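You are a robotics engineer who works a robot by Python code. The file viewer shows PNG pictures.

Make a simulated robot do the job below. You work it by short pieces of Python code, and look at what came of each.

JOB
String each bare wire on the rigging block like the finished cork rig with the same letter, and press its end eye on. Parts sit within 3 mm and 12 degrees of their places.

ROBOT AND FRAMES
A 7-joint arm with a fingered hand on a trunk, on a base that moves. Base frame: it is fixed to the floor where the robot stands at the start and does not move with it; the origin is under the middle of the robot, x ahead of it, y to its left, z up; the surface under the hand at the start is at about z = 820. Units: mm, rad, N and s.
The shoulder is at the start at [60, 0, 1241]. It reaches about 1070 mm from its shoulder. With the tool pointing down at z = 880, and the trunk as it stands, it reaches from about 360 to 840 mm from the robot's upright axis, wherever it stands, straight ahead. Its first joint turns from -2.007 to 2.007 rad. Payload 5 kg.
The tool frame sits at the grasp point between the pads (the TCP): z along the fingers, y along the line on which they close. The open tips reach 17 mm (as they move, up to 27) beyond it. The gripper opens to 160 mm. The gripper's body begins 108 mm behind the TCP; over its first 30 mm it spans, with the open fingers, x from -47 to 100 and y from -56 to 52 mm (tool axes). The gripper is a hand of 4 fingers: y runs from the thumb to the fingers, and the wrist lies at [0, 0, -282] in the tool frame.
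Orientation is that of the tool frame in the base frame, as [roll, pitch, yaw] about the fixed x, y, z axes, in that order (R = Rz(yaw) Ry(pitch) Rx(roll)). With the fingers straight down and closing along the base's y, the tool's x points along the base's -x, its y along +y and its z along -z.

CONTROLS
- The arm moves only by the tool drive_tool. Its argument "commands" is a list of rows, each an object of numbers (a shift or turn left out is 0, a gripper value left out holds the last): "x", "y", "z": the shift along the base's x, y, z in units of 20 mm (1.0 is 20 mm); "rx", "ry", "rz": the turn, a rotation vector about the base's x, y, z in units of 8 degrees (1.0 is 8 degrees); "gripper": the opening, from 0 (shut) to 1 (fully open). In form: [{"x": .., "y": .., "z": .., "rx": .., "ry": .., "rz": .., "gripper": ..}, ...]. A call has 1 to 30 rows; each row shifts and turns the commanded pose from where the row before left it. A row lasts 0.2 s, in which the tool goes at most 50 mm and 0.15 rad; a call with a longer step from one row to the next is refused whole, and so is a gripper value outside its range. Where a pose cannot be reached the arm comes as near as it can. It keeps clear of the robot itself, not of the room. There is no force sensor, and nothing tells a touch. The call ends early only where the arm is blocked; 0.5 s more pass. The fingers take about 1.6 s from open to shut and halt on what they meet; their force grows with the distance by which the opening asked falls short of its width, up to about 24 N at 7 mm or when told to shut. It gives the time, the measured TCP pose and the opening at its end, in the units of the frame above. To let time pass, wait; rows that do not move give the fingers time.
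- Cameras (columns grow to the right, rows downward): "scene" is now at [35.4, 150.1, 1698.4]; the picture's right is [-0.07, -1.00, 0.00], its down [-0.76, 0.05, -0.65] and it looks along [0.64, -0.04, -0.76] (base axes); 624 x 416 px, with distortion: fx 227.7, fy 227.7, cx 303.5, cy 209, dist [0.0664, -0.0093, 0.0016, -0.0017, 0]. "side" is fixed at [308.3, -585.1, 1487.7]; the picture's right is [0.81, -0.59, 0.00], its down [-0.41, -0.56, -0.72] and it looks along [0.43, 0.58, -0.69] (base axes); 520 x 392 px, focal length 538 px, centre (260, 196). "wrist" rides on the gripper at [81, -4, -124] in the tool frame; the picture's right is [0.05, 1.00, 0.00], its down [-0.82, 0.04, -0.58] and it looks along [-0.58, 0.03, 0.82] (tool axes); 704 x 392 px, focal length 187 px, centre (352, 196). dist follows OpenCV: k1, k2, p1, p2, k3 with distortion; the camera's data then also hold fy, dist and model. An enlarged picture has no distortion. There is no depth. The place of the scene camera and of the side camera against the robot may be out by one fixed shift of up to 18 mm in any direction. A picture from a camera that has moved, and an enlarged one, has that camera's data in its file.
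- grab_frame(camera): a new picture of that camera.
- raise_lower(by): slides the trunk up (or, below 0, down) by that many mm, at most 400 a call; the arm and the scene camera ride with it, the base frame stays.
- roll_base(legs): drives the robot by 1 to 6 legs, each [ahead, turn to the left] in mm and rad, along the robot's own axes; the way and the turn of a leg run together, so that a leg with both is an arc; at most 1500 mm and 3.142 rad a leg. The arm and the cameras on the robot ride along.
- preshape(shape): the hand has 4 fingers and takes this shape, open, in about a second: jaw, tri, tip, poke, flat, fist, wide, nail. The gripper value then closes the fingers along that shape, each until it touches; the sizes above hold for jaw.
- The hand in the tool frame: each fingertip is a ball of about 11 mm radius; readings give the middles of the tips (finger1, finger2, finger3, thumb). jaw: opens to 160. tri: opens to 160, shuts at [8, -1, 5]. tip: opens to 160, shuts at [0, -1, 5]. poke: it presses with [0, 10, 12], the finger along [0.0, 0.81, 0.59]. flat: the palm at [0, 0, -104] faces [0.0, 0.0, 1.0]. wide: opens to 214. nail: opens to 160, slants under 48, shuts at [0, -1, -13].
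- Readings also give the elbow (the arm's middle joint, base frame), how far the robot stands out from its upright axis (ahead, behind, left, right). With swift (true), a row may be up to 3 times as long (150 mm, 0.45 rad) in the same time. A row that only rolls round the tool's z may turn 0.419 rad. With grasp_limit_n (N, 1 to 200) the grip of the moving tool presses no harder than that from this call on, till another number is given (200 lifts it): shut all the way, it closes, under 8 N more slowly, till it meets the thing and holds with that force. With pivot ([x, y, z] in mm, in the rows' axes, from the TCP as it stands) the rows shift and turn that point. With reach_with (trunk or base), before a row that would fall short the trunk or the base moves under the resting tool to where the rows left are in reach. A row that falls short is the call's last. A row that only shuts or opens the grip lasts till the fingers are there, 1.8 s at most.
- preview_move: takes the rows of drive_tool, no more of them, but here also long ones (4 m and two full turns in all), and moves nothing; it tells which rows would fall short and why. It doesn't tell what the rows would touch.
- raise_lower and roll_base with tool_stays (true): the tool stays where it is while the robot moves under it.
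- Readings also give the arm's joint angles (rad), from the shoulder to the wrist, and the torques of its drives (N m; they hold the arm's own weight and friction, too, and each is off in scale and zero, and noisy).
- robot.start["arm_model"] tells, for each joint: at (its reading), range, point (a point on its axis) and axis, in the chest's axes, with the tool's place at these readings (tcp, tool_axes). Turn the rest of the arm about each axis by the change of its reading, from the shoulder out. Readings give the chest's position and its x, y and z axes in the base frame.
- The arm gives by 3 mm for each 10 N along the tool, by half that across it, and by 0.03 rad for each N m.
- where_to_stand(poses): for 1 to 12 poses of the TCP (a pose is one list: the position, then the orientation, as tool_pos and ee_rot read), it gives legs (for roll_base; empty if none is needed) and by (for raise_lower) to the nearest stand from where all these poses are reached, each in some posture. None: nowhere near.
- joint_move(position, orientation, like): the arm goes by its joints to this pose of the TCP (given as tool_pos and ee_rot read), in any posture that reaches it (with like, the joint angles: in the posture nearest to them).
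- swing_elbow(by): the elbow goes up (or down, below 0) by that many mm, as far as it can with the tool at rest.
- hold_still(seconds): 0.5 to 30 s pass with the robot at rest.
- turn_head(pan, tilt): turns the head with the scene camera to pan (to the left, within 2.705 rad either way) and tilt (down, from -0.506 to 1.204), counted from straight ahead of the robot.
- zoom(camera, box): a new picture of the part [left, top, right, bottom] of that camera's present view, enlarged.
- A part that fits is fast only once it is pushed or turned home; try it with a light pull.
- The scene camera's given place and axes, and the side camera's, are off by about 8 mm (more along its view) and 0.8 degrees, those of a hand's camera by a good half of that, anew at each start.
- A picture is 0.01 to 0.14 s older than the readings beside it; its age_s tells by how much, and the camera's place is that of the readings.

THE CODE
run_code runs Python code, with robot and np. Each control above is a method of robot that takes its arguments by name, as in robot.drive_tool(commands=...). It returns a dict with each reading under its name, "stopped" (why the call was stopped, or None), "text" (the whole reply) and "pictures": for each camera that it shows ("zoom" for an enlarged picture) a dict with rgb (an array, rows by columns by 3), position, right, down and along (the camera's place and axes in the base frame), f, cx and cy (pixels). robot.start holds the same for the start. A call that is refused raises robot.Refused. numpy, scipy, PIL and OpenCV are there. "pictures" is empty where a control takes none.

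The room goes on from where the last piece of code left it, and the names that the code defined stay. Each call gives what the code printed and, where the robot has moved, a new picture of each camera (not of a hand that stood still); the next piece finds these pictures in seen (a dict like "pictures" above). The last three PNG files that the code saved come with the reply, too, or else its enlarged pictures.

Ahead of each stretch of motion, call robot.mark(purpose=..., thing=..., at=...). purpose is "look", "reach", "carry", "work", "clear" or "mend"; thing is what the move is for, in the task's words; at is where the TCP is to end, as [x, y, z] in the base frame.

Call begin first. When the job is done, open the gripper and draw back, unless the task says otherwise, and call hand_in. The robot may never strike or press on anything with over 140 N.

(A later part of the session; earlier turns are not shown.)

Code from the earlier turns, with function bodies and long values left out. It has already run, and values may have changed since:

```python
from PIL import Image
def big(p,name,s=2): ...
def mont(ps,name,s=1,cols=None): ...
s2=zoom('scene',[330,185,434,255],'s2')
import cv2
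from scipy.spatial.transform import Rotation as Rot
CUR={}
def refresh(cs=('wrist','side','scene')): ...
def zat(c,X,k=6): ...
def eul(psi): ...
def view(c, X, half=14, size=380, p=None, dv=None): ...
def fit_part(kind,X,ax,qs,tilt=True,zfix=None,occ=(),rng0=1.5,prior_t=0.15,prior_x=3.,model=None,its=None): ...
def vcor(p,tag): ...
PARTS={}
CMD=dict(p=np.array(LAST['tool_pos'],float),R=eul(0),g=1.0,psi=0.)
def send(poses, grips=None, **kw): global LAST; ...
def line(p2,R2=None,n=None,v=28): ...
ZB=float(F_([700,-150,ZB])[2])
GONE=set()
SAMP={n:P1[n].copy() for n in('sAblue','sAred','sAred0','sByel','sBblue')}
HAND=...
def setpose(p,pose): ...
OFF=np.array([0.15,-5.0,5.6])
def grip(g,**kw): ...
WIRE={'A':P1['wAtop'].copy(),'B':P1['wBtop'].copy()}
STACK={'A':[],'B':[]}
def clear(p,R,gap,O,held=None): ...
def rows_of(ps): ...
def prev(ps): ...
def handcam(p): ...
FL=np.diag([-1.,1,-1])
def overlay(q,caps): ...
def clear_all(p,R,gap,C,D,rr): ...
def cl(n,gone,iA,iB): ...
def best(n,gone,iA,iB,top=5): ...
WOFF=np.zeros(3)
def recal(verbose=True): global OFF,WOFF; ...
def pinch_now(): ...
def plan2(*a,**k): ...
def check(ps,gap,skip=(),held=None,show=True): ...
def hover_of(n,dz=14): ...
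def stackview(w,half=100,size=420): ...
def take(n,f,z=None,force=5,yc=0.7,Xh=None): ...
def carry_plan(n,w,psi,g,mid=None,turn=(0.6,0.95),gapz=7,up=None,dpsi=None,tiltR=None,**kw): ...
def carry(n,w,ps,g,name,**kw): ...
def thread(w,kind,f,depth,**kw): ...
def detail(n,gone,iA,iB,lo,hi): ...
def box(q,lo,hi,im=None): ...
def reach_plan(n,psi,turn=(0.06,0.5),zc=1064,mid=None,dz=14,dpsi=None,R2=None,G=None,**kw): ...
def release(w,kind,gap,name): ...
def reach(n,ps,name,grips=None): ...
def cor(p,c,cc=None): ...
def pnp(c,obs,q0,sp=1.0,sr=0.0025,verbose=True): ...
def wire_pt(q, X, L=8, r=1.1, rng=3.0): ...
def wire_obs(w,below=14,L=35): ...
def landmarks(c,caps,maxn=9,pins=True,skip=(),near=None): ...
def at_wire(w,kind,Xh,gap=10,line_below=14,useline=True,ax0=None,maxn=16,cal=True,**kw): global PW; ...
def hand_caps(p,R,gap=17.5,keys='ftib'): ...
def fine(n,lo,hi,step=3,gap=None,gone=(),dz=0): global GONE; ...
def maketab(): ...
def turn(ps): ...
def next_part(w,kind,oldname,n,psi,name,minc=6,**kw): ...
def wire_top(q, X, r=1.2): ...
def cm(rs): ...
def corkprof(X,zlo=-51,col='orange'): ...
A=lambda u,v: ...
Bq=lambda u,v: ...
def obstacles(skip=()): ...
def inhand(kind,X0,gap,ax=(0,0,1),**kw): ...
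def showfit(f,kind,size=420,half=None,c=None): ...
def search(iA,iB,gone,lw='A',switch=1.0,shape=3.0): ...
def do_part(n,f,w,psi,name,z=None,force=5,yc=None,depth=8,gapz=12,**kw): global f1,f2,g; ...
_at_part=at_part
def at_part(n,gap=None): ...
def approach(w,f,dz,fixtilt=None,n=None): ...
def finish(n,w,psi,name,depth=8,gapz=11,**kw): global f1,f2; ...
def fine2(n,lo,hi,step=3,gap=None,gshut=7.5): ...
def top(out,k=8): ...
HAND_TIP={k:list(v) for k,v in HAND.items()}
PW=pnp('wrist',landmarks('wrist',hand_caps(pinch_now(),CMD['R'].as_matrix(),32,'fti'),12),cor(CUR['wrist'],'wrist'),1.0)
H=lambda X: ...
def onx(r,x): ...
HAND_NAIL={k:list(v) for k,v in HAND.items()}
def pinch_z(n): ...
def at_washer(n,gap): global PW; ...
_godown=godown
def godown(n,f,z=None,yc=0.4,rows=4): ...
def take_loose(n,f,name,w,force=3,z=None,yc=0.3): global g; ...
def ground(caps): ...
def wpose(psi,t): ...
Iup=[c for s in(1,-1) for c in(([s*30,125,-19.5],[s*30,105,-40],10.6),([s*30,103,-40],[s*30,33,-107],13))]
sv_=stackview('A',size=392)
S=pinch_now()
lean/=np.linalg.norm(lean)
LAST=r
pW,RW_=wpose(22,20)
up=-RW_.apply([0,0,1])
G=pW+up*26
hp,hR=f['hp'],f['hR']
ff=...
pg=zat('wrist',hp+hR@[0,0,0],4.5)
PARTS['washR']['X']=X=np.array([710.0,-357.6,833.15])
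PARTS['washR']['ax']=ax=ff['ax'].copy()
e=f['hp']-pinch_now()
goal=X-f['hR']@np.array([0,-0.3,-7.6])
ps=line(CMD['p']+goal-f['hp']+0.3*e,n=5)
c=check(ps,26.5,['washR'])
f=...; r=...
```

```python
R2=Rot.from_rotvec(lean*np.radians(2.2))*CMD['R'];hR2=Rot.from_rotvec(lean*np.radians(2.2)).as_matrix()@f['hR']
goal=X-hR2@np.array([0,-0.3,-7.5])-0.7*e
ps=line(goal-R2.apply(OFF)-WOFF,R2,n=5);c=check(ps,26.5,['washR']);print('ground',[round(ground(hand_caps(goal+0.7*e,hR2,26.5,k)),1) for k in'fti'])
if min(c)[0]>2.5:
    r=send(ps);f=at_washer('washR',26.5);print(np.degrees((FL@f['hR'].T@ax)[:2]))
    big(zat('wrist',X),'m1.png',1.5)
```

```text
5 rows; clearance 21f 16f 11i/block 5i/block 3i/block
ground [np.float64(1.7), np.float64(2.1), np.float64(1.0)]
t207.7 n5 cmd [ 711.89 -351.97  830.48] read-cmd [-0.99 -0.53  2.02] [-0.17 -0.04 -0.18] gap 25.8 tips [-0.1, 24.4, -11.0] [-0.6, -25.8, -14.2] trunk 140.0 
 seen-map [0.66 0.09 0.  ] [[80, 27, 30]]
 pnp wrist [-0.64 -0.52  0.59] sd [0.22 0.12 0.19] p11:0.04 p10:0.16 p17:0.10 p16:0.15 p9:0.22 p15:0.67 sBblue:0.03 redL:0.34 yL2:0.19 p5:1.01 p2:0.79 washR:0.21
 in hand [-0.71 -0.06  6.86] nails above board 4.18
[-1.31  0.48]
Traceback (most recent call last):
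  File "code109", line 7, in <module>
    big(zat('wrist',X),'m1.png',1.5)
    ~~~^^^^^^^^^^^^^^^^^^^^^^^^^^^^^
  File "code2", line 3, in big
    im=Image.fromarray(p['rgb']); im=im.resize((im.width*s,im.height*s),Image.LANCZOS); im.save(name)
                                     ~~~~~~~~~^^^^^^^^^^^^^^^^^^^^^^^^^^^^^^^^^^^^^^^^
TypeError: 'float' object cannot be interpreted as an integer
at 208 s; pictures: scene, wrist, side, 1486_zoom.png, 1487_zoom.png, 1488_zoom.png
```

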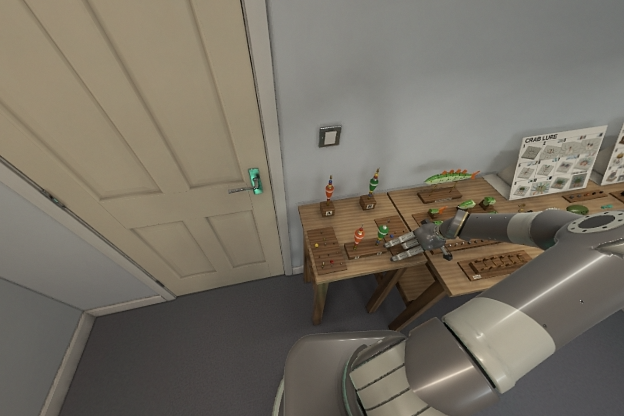

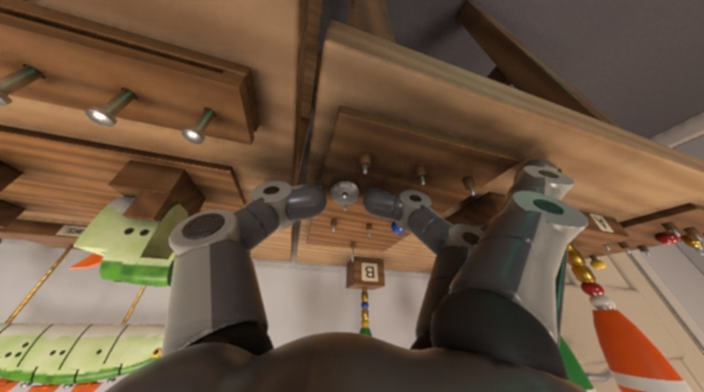

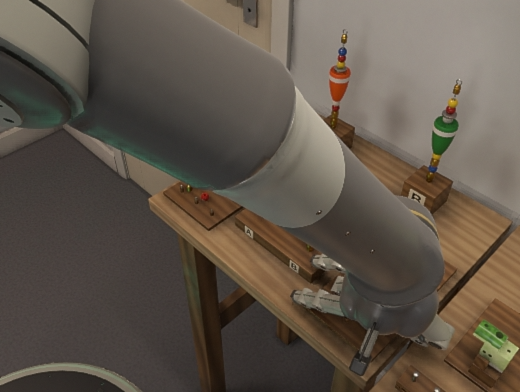

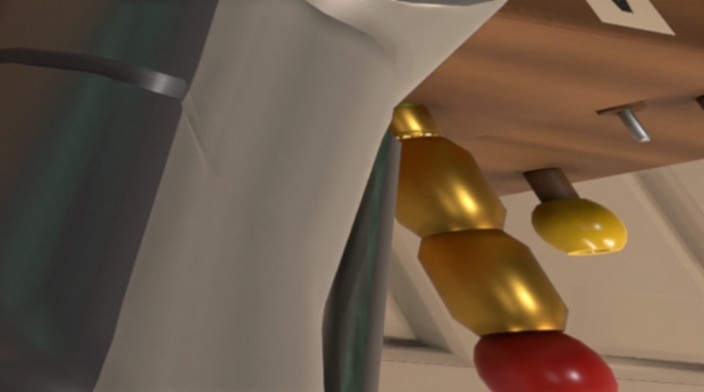

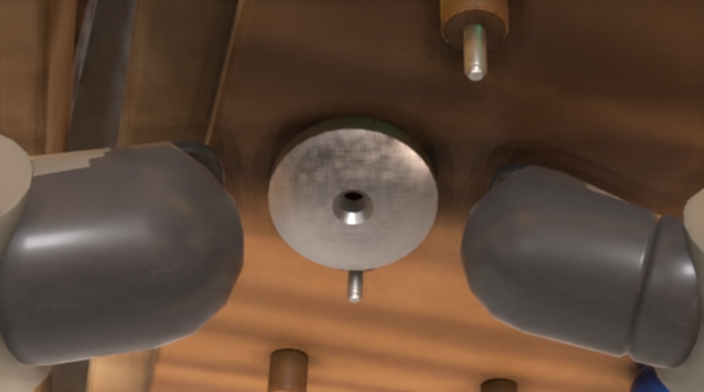

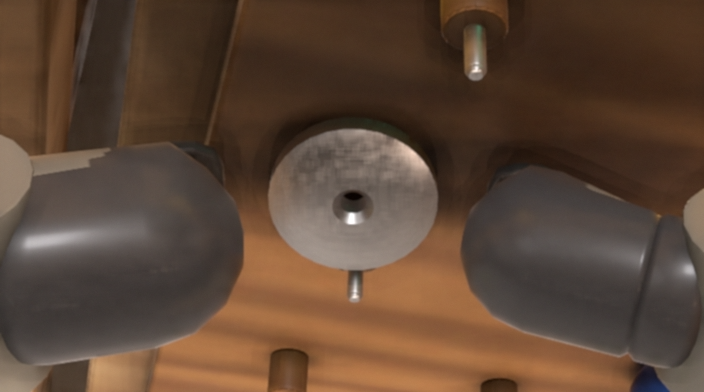

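```python
import inspect
print({k:(v['kind'],v['X']) for k,v in PARTS.items() if k not in GONE})
print(CMD,lean,up)
refresh(['wrist','side'])
from PIL import Image
Image.fromarray(CUR['wrist']['rgb']).resize((1408,784),Image.LANCZOS).save('m1.png')
Image.fromarray(CUR['side']['rgb']).resize((1040,784),Image.LANCZOS).save('m2.png')
```

```text
{'yL2': ('bead', array([711.88,  61.4 , 841.13])), 'redL': ('bead', array([634.91,   5.01, 833.22])), 'bl2': ('bead', array([ 745.47, -281.63,  833.19])), 'eye1': ('eye', array([625.85,  41.92, 831.97])), 'eye2': ('eye', array([748.07,  23.18, 832.03])), 'washR': ('washer', array([ 710.  , -357.6 ,  833.15]))}
{'p': array([ 711.89, -351.97,  830.48]), 'R': Rotation.from_matrix(array([[-0.86, -0.38,  0.35],
                            [-0.35,  0.93,  0.14],
                            [-0.38,  0.  , -0.93]])), 'g': 0.165625, 'psi': -10} [ 0.38 -0.92  0.  ] [-0.32 -0.13  0.94]
at 208 s; pictures: m1.png, m2.png
```

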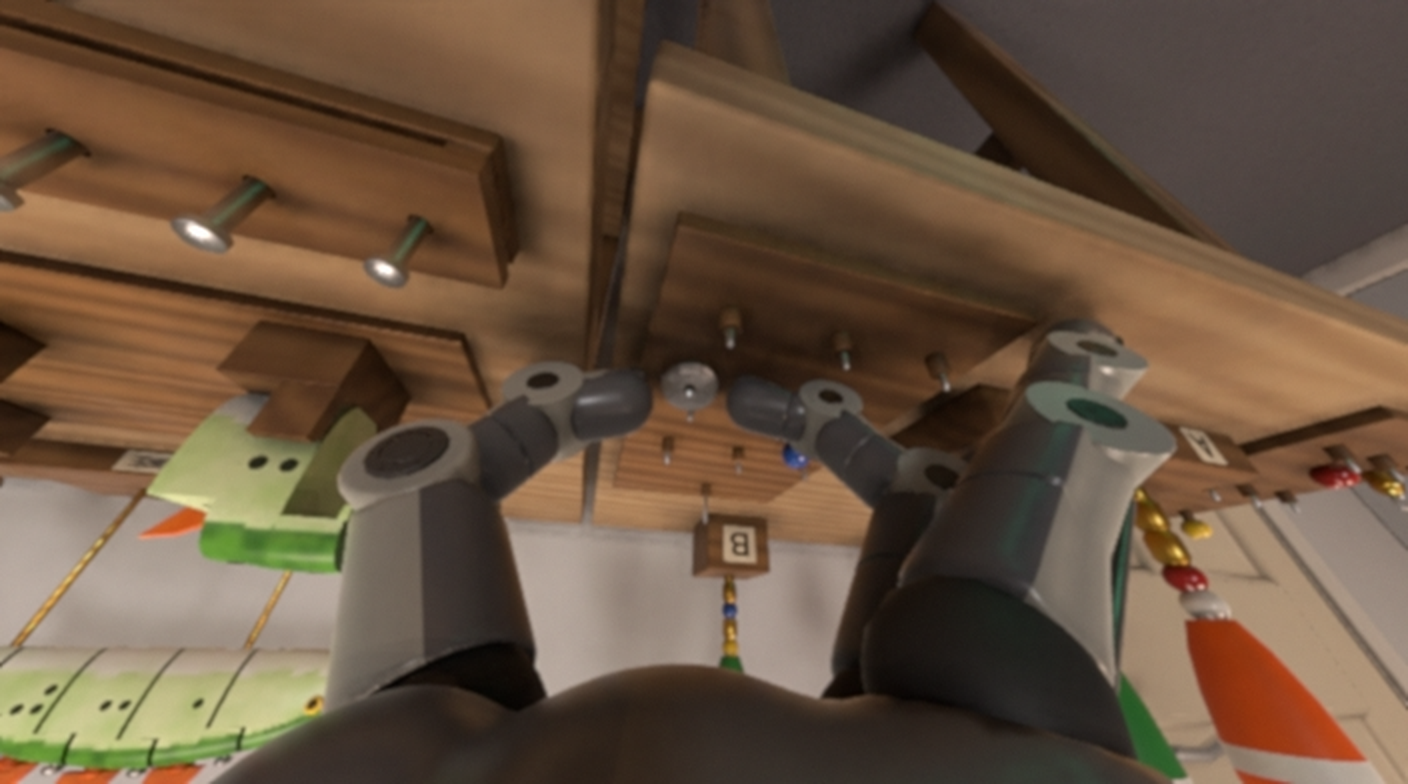

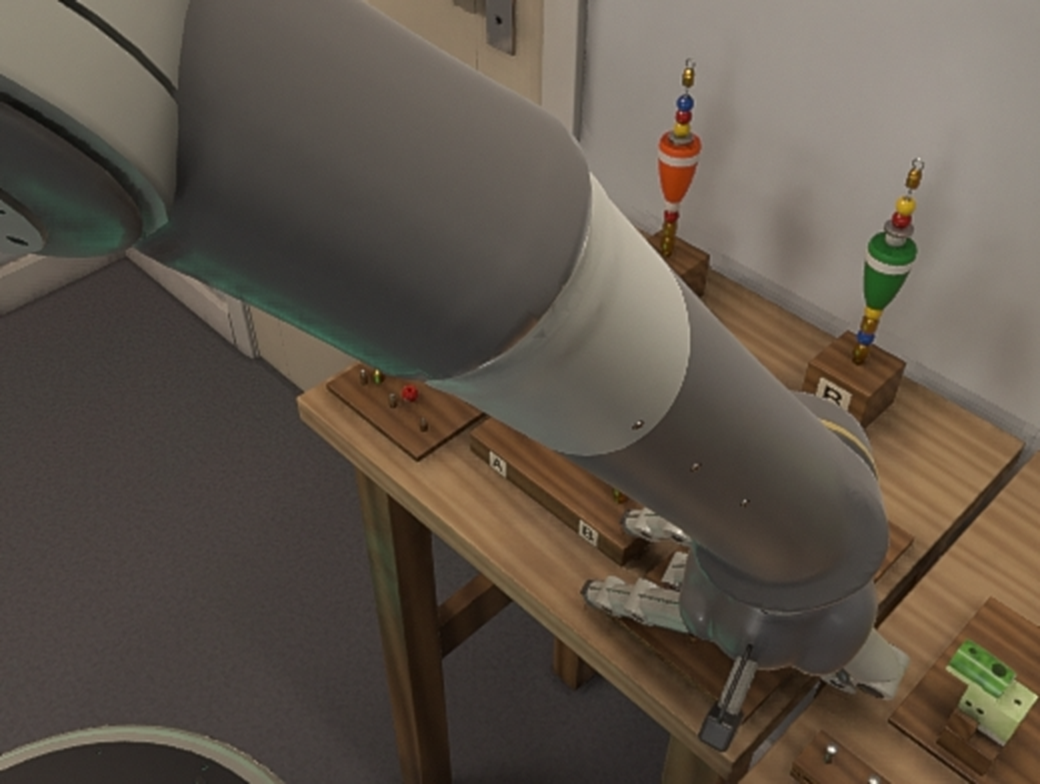

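```python
robot.mark(purpose='reach',thing='washer for wire B',at=[float(a) for a in CMD['p']])
r=grip(0,grasp_limit_n=5);refresh(['wrist'])
g=inhand('washer',[0,-1.5,7.2],13,prior_x=1.0)
mont(g['ims']+[cv2.resize(g['p']['rgb'],(431,240))],'m1.png',1.8)
print(r['fingertips'])
```

```text
t209.0 n1 cmd [ 711.89 -351.97  830.48] read-cmd [-2.09  1.67  1.92] [ 0.13  0.08 -0.16] gap 12.5 tips [0.5, 15.9, -11.4] [0.1, -20.8, -13.2] trunk 140.0 
 in hand [-0.84 -1.11  7.24] [0.81 2.91] [[55, 31, 16]]
[[30.1, 120.7, -10.9], [0.5, 15.9, -11.4], [-30.1, 117.3, -9.2], [0.1, -20.8, -13.2]]
at 209 s; pictures: scene, wrist, side, m1.png
```

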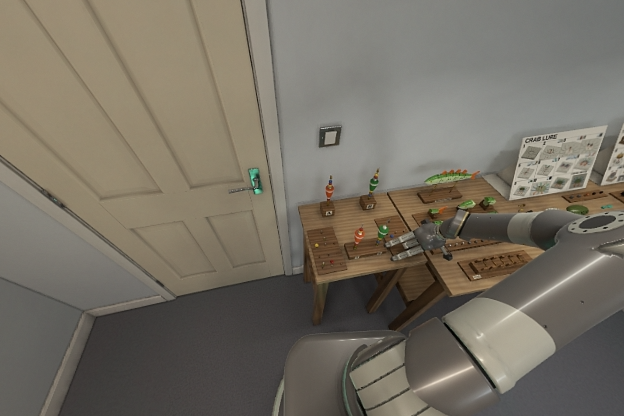

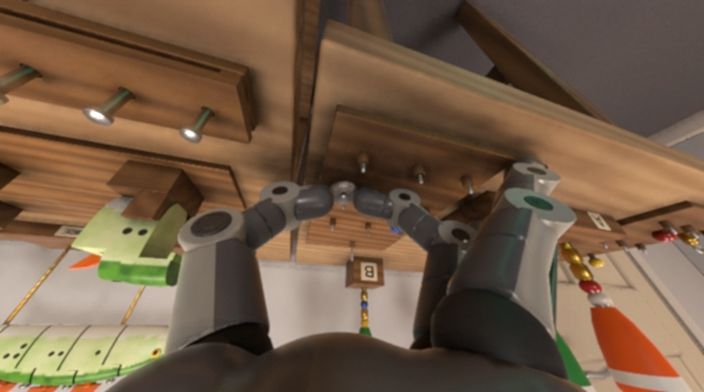

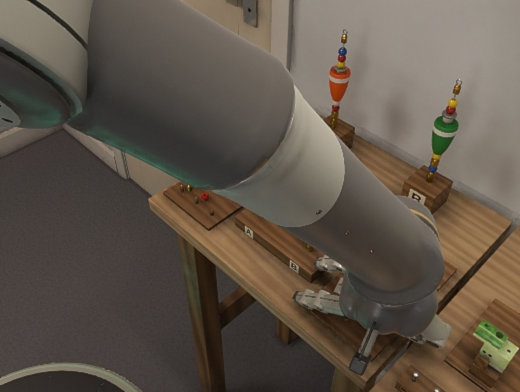

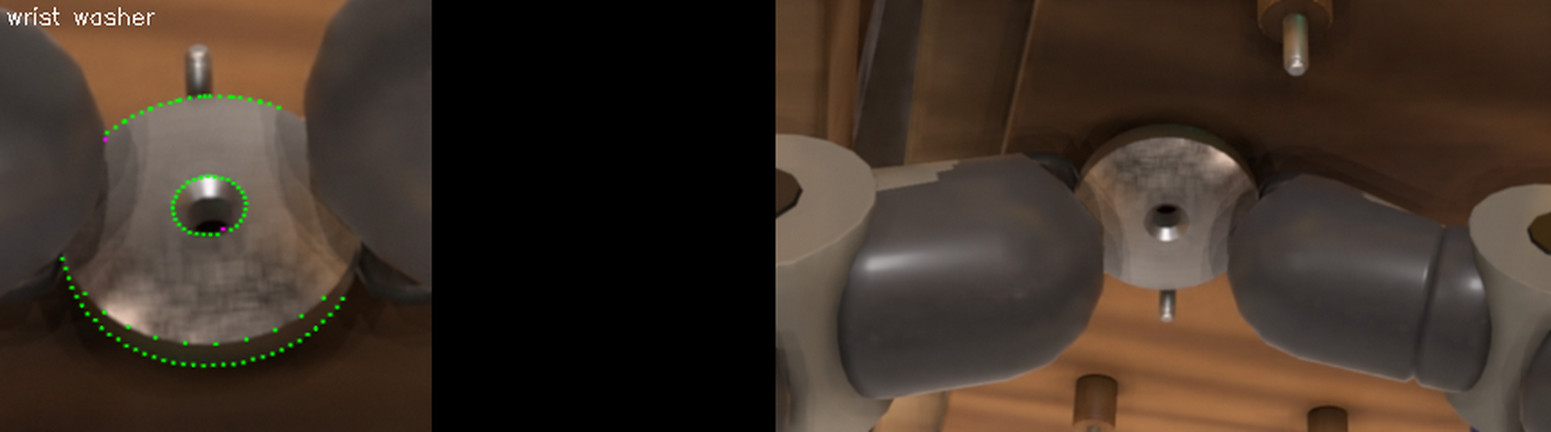

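```python
robot.mark(purpose='carry',thing='washer onto wire B',at=[float(WIRE['B'][0]),float(WIRE['B'][1]),1030])
p0=CMD['p'].copy();g0=g
r=send([(p0+np.array(up)*h,CMD['R']) for h in(3,8)]);refresh(['wrist'])
g=inhand('washer',g0['X'],13,ax=g0['ax'],prior_x=1.0)
mont(g['ims']+[cv2.resize(g['p']['rgb'],(431,240))],'m1.png',1.8)
print(pinch_now())
```

```text
t209.9 n2 cmd [ 709.36 -353.01  838.  ] read-cmd [-1.96  0.21  2.9 ] [ 0.4   0.13 -0.45] gap 12.3 tips [0.5, 15.9, -11.4] [0.1, -20.8, -13.2] trunk 140.0 
 in hand [-0.94 -1.02  7.33] [0.88 3.39] [[49, 29, 17]]
[ 711.13 -356.85  834.01]
at 210 s; pictures: scene, wrist, side, m1.png
```

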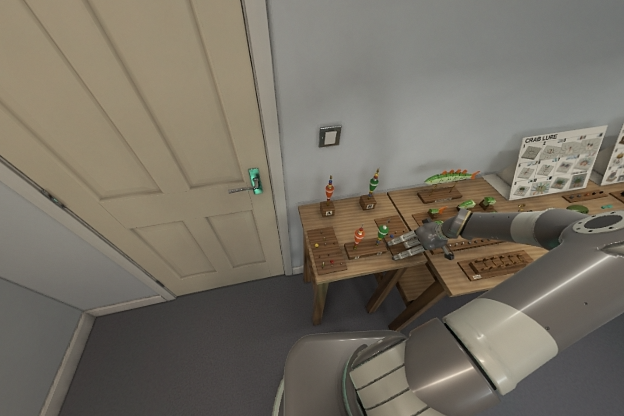

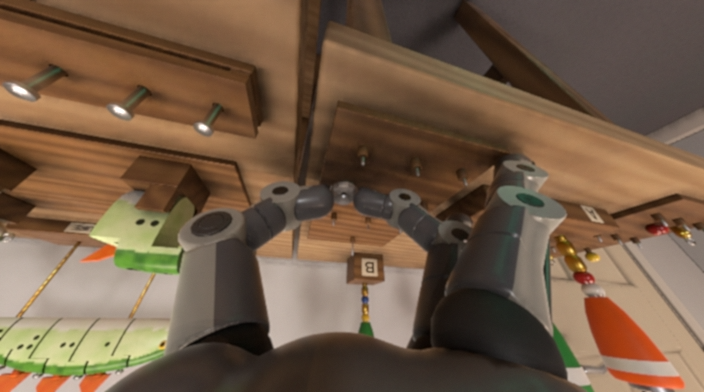

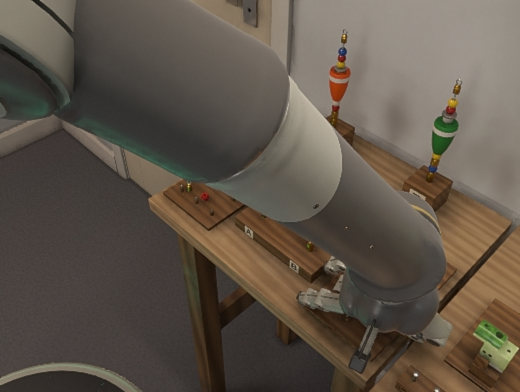

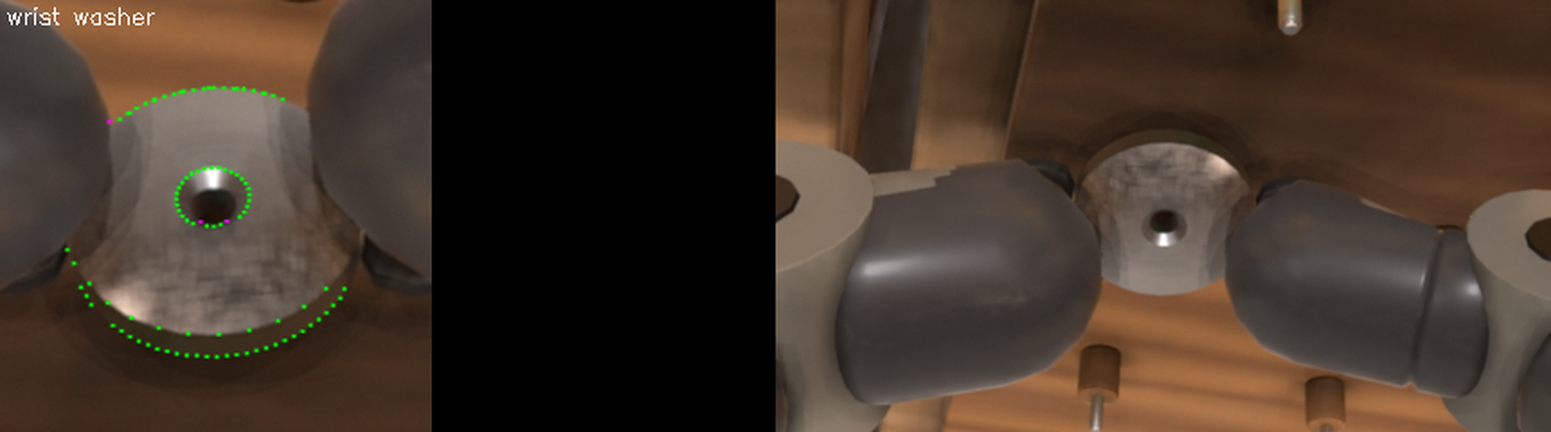

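```python
S=pinch_now();upv=np.array(up)
for psi in (-128,-120):
    mid=[S+upv*110,np.array([668,-352,1050.]),np.array([684,-280,1066.])]
    ps,c=carry_plan('washR','B',psi,g,mid=mid,turn=(0.36,0.93),gapz=10,dpsi=psi-22,v0=6)
    prev(ps)
    print([np.round(p+R.apply(OFF)+WOFF).tolist() for p,R in ps][::2])
print(LAST['joint_angles'] if 'joint_angles' in LAST else LAST.keys())
print(SAMP)
```

```text
30 rows; clearance 1h/peg14 9h/pin14 23h 25i 33i 43i 38i 32i 32i 36i 34i 32i 32i 38i 48i 59i 71i 81i 89i 91h 84h 77h 70h 64h 57h 49h 38h 19h 4h/wireB -4h/wireB
every row is in reach
[[708.0, -358.0, 843.0], [695.0, -364.0, 883.0], [676.0, -368.0, 952.0], [672.0, -361.0, 1000.0], [670.0, -357.0, 1017.0], [670.0, -353.0, 1033.0], [670.0, -345.0, 1046.0], [673.0, -331.0, 1054.0], [676.0, -316.0, 1058.0], [679.0, -300.0, 1061.0], [683.0, -285.0, 1064.0], [687.0, -269.0, 1065.0], [691.0, -254.0, 1065.0], [696.0, -231.0, 1063.0], [700.0, -204.0, 1039.0]]
29 rows; clearance 1h/peg14 9h/pin14 23h 25i 33i 43i 38i 33i 33i 38i 36i 34i 35i 40i 49i 60i 71i 81i 89i 86h 79h 72h 64h 58h 50h 38h 19h 4h/wireB -4h/wireB
every row is in reach
[[708.0, -358.0, 843.0], [695.0, -364.0, 883.0], [676.0, -368.0, 952.0], [672.0, -360.0, 1000.0], [670.0, -357.0, 1018.0], [670.0, -353.0, 1035.0], [671.0, -343.0, 1048.0], [673.0, -328.0, 1055.0], [677.0, -312.0, 1059.0], [681.0, -295.0, 1062.0], [684.0, -279.0, 1064.0], [688.0, -263.0, 1065.0], [693.0, -245.0, 1065.0], [700.0, -212.0, 1052.0], [700.0, -200.0, 1032.0]]
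dict_keys(['stopped', 'text', 'time', 'tool_pos', 'ee_rot', 'finger_gap', 'shape', 'fingertips', 'joint angles', 'joint torques', 'elbow', "joints allow a turn about the tool's z of", 'trunk travel left (down, up)', 'robot x, y, heading', 'stands out', 'chest position', 'chest axes', 'head pan, tilt', 'pictures'])
{'sAblue': array([ 914.7 ,  -10.22, 1027.23]), 'sAred': array([ 914.69,  -10.19, 1015.05]), 'sAred0': array([914.76, -10.16, 913.17]), 'sByel': array([ 945.06, -218.29, 1027.24]), 'sBblue': array([ 944.99, -218.34,  897.38]), 'sBred': array([ 945.06, -218.29, 1015.09])}
at 210 s; pictures: scene, wrist, side
```

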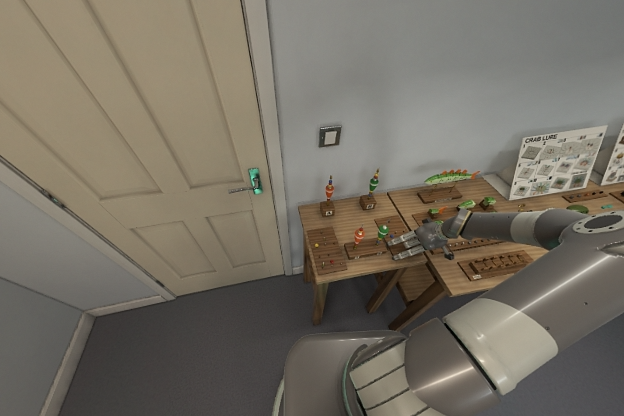

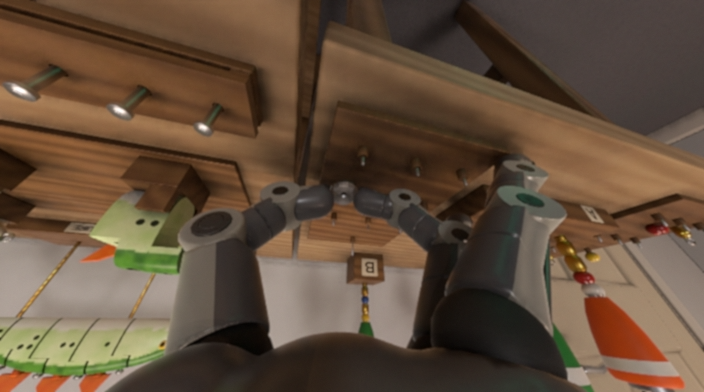

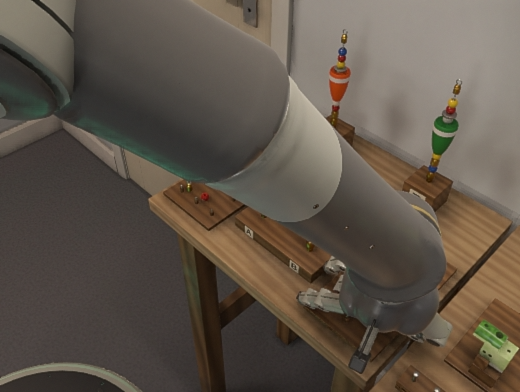

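```python
mid=[S+upv*110,np.array([668,-352,1050.]),np.array([684,-280,1066.])]
ps,c=carry_plan('washR','B',-126,g,mid=mid,turn=(0.36,0.93),gapz=11,dpsi=-126-22,v0=6)
f1=carry('washR','B',ps,g,'washer',line_below=11)
print(LAST['elbow'],LAST['joint angles'])
```

```text
30 rows; clearance 1h/peg14 9h/pin14 23h 25i 32i 43i 38i 32i 32i 36i 35i 32i 32i 38i 47i 58i 69i 80i 88i 91h 84h 78h 71h 64h 57h 50h 38h 19h 5h/wireB -3h/wireB
t216.4 n30 cmd [ 699.65 -196.74 1037.52] read-cmd [-0.65 -0.36  2.98] [-0.11  0.05  0.09] gap 11.9 tips [0.5, 15.9, -11.4] [0.1, -20.6, -13.4] trunk 140.0 
 pnp wrist [0.16 0.1  0.94] sd [0.18 0.21 0.16] sBblue:0.13 bl2:0.51 redL:0.10 p5:0.26 p15:0.09 p12:0.02 p2:0.20 p16:0.05 p13:0.02 p1:0.22 p17:0.12 p14:0.10 LB0:0.00 LB1:0.06
 bottom-wiretop [ 0.32  0.31 11.81] tilt [ 1.79 -3.77] | in hand [-1.1  -1.    7.21] [2.47 3.65] [[46, 20, 13], [37, 23, 13]] | wire in side 0.04 | rot [-0.38  0.3   0.03]
[417.4, -65.0, 1567.2] [0.295, 0.487, -0.108, 1.852, -0.182, 0.941, -0.058]
at 216 s; pictures: scene, wrist, side, m1.png
```

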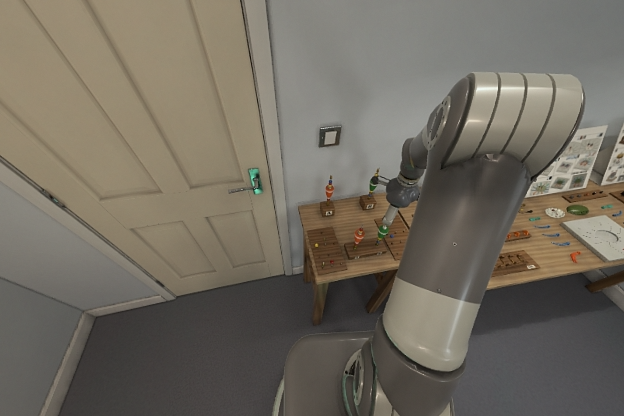

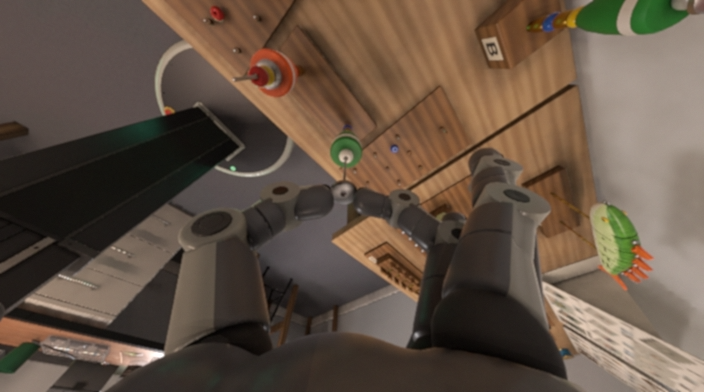

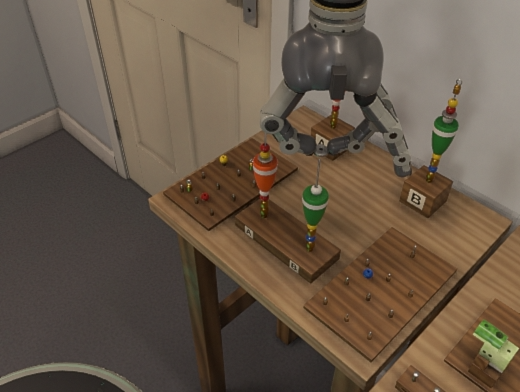

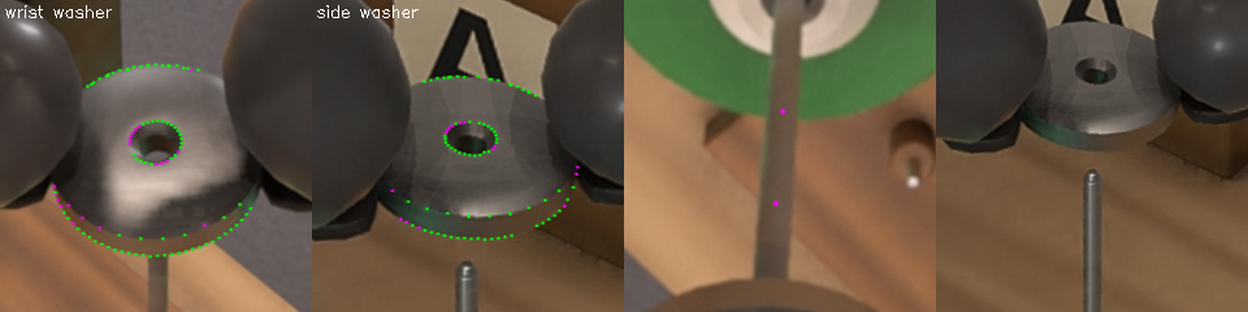

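```python
f2=thread('B','washer',f1,10)
```

```text
t218.3 n7 cmd [ 699.26 -196.89 1015.82] read-cmd [-0.76  0.69  0.88] [-0.11  0.04  0.14] gap 11.2 tips [0.5, 15.9, -11.4] [0.1, -20.6, -13.4] trunk 140.0 
 pnp wrist [ 0.2  -0.08  0.08] sd [0.27 0.34 0.26] bl2:0.24 p5:0.06 p15:0.25 p12:0.15 p2:0.01 p16:0.23 p13:0.18 p1:0.03 p17:0.14 LB0:0.01 LB1:0.02
 bottom-wiretop [ -0.34   0.21 -11.04] tilt [ 0.87 -3.13] | in hand [-1.11 -1.43  6.93] [2.43 2.56] [[49, 23, 12], [48, 28, 14]] | wire in side 0.04 | rot [-0.34  0.23  0.07]
at 218 s; pictures: scene, wrist, side, m1.png
```

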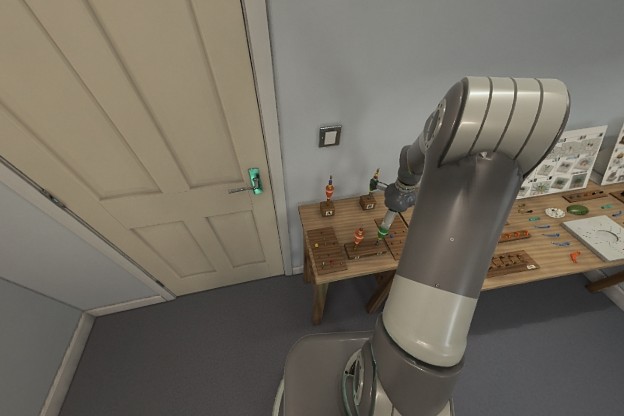

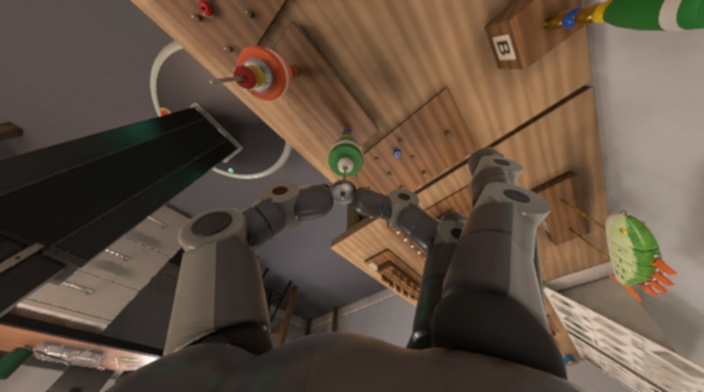

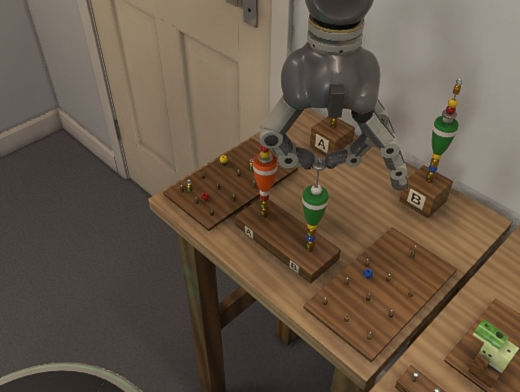

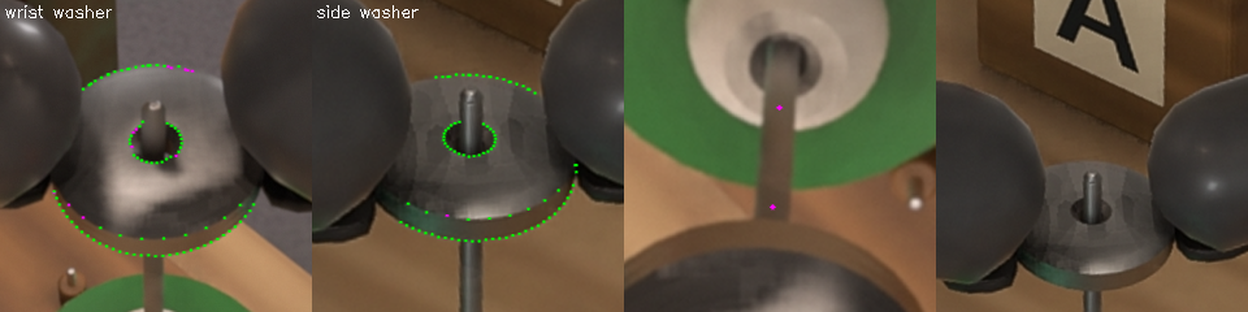

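```python
release('B','washer',30,'washer')
refresh(['side','wrist'])
sv=stackview('B',size=420)
Image.fromarray(np.hstack([sv,view('side',np.r_[WIRE['B'][:2],990],40,420,p=zat('side',np.r_[WIRE['B'][:2],990],5))])).save('m1.png')
HAND_N={k:list(v) for k,v in HAND.items()}
HAND.update({k:list(v) for k,v in HAND_TIP.items()})
top(fine2('bl2',-200,-100,3),10)
HAND.update(HAND_N)
print(STACK)
```

```text
t219.6 n1 cmd [ 699.26 -196.89 1015.82] read-cmd [-0.66  0.59  1.08] [-0.15 -0.01  0.14] gap 31.3 tips [-0.8, 25.8, -11.5] [0.3, -28.4, -14.0] trunk 140.0 
-167.0 f4.0/peg16 t3.8/peg15 i25.1/peg14 b20.7/corkB
-170.0 f4.8/peg16 t3.1/peg15 i22.6/peg14 b20.0/corkB
-164.0 f2.8/peg16 t4.6/peg15 i26.5/peg17 b21.5/corkB
-173.0 f5.7/peg16 t2.4/peg15 i20.6/peg14 b19.4/corkB
-161.0 f1.6/peg16 t3.9/corkB i28.4/peg17 b22.3/corkB
-176.0 f6.5/peg16 t1.6/peg15 i19.1/peg14 b19.0/corkB
-119.0 f1.3/peg16 t1.6/pin12 i4.5/pin19 b18.3/corkB
-179.0 f7.5/peg16 t0.9/peg15 i18.1/peg14 b18.6/corkB
-158.0 f0.4/peg16 t2.8/corkB i30.6/peg17 b23.3/corkB
-101.0 f6.0/peg15 t0.3/pin12 i18.5/pin19 b19.5/corkB
{'A': ['brass', 'brass', 'bead', 'bead', 'cork', 'washer', 'bead', 'bead'], 'B': ['brass', 'bead', 'brass', 'bead', 'cork', 'bead', 'washer']}
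at 220 s; pictures: scene, wrist, side, m1.png
```

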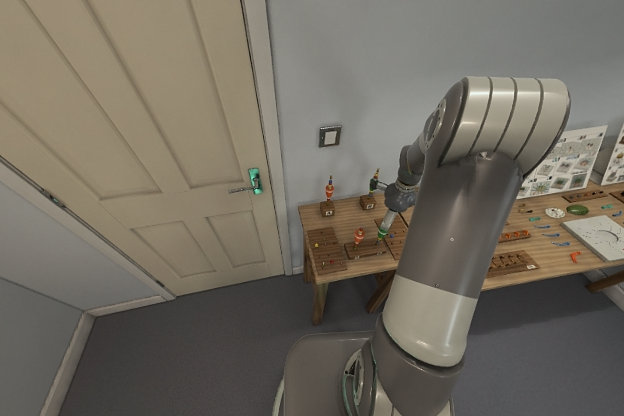

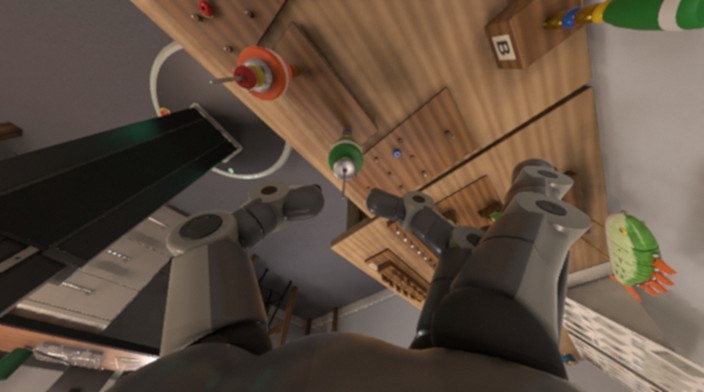

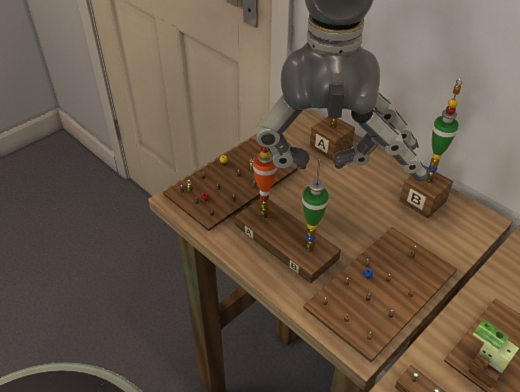

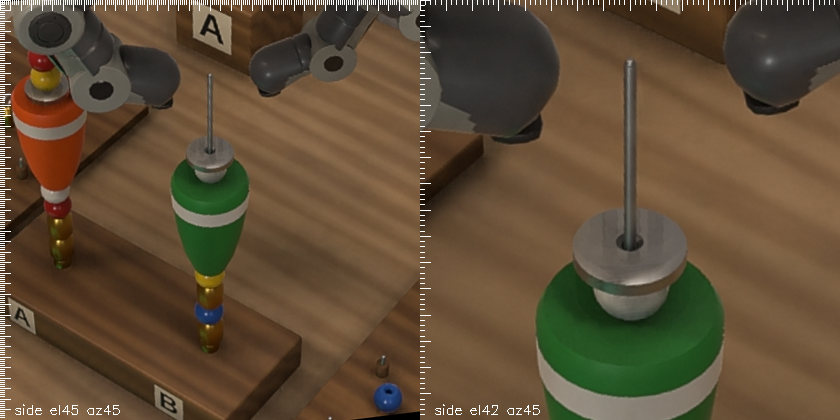

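```python
S=pinch_now()
robot.mark(purpose='clear',thing='washer on wire B',at=[float(S[0]+6),float(S[1]-8),1066.])
ps=plan2([np.r_[S[:2],1040],np.r_[S[0]+6,S[1]-10,1062]],CMD['R'],sig=6,v0=7,v1=6)
c=check(ps,30)
r=send(ps)
LAST=robot.preshape(shape='tip');HAND.update({k:list(v) for k,v in HAND_TIP.items()});CMD['g']=1.0
print(LAST['finger_gap'],LAST['fingertips'],LAST['tool_pos'],CMD['p'])
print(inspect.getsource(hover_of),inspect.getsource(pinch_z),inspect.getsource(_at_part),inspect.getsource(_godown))
```

```text
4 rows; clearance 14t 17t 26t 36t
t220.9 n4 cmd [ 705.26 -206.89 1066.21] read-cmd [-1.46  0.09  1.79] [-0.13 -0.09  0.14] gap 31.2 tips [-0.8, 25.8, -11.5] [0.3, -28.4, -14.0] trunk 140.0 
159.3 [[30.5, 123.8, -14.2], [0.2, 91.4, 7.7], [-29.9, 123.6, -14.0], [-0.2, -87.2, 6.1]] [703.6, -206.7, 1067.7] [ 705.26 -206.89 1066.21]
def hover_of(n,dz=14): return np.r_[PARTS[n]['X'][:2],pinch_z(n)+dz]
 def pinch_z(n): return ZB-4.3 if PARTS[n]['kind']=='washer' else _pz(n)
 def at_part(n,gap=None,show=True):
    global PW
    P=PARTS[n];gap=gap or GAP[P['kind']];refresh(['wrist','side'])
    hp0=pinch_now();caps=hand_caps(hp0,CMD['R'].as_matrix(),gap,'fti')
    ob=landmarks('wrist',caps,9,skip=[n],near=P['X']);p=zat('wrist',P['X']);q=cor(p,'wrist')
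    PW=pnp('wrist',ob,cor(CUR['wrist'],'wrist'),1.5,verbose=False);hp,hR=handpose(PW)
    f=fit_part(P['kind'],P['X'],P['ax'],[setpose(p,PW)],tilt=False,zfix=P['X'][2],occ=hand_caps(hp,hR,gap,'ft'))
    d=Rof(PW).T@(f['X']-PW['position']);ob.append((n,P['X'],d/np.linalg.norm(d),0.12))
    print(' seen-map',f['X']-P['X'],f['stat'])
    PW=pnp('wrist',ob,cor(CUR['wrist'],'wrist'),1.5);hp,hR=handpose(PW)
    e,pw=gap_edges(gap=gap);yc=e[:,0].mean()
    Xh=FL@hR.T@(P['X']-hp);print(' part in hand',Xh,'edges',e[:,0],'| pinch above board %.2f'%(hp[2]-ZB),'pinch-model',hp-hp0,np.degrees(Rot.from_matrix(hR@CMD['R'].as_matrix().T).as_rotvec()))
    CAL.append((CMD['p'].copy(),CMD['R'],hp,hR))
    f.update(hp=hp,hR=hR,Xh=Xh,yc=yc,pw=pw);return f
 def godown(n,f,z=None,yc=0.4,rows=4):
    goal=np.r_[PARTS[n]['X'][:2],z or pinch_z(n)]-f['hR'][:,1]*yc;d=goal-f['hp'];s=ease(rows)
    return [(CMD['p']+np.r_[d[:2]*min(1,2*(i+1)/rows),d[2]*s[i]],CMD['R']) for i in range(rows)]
at 222 s; pictures: scene, wrist, side
```

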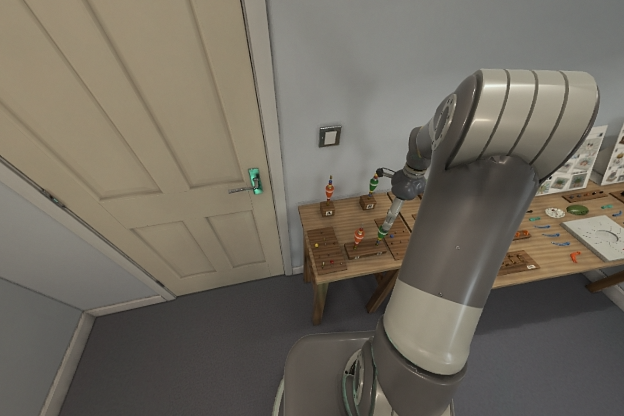

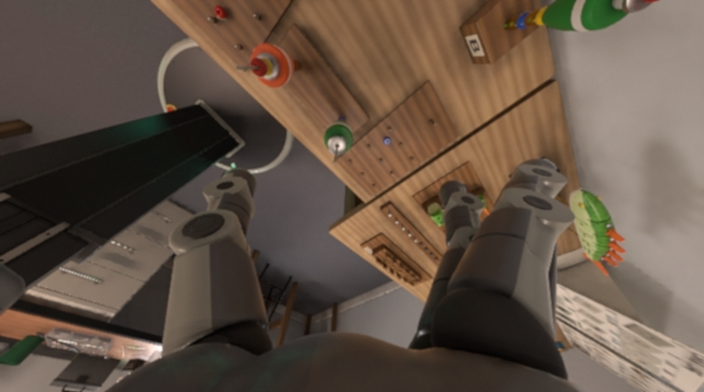

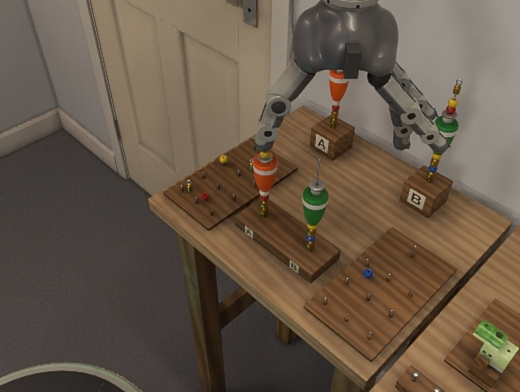

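```python
n='bl2';G=hover_of(n,14);print(G)
S=pinch_now()
ps=plan2([np.r_[G[:2]+[6,-16],1064],np.r_[G[:2]+[6,-14],900],np.r_[G[:2],G[2]+22],G],eul(-168),turn=(0.02,0.45),sig=14,v0=6)
gaps=[max(18,160-19*(i)) for i in range(len(ps))]
c=check(ps,gaps);prev(ps)
print([np.round(p+R.apply(OFF)+WOFF).tolist() for p,R in ps])
```

```text
[ 745.47 -281.63  855.7 ]
13 rows; clearance 68t 47t 29t 24t 35t 52t 51t 39t 29t 19t 11t/corkB 9t/corkB 10t/corkB
every row is in reach
[[710.0, -219.0, 1062.0], [718.0, -235.0, 1063.0], [728.0, -253.0, 1063.0], [737.0, -270.0, 1063.0], [746.0, -287.0, 1062.0], [751.0, -297.0, 1047.0], [751.0, -297.0, 1015.0], [751.0, -297.0, 973.0], [751.0, -296.0, 933.0], [750.0, -293.0, 902.0], [747.0, -285.0, 879.0], [746.0, -282.0, 864.0], [745.0, -282.0, 856.0]]
at 222 s; pictures: scene, wrist, side
```

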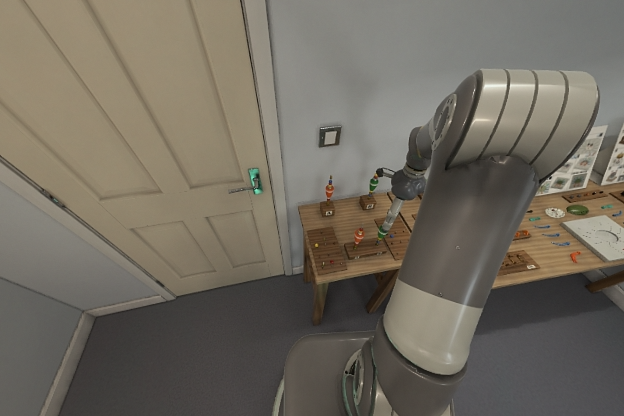

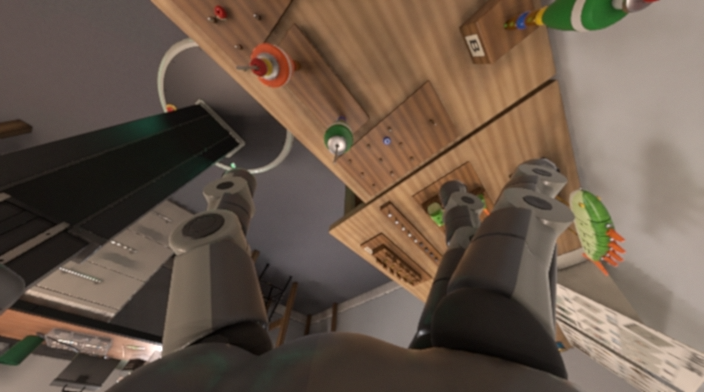

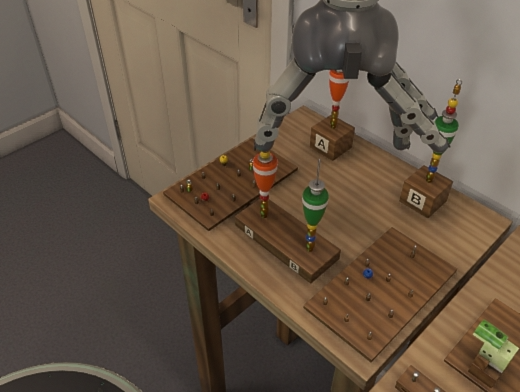

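```python
f=reach(n,ps,'blue bead for wire A',[18/160]*len(ps))
Image.fromarray(np.hstack([f['pw']['rgb'],zat('side',PARTS[n]['X']+[0,0,15])['rgb'][:,60:460]])).save('m1.png')
```

```text
t224.9 n13 cmd [ 745.03 -278.15  859.92] read-cmd [-1.43  0.05 -0.32] [-0.1   0.33 -0.03] gap 20.2 tips [-0.4, 15.8, 4.5] [-0.3, -23.1, 4.3] trunk 140.0 
 seen-map [ 0.3   0.23 -0.  ] [[72, 32, 25, 31]]
 pnp wrist [-0.31 -0.24 -1.06] sd [0.2  0.13 0.33] p15:0.28 p16:0.26 p12:0.16 p13:0.12 p17:0.05 p9:0.15 p10:0.17 p11:0.08 redL:0.02 bl2:0.17
 part in hand [ -0.57  -0.16 -21.45] edges [-10.37   5.42] | pinch above board 27.54 pinch-model [-0.31 -0.24 -1.06] [-0.1   0.56 -0.1 ]
at 225 s; pictures: scene, wrist, side, m1.png
```

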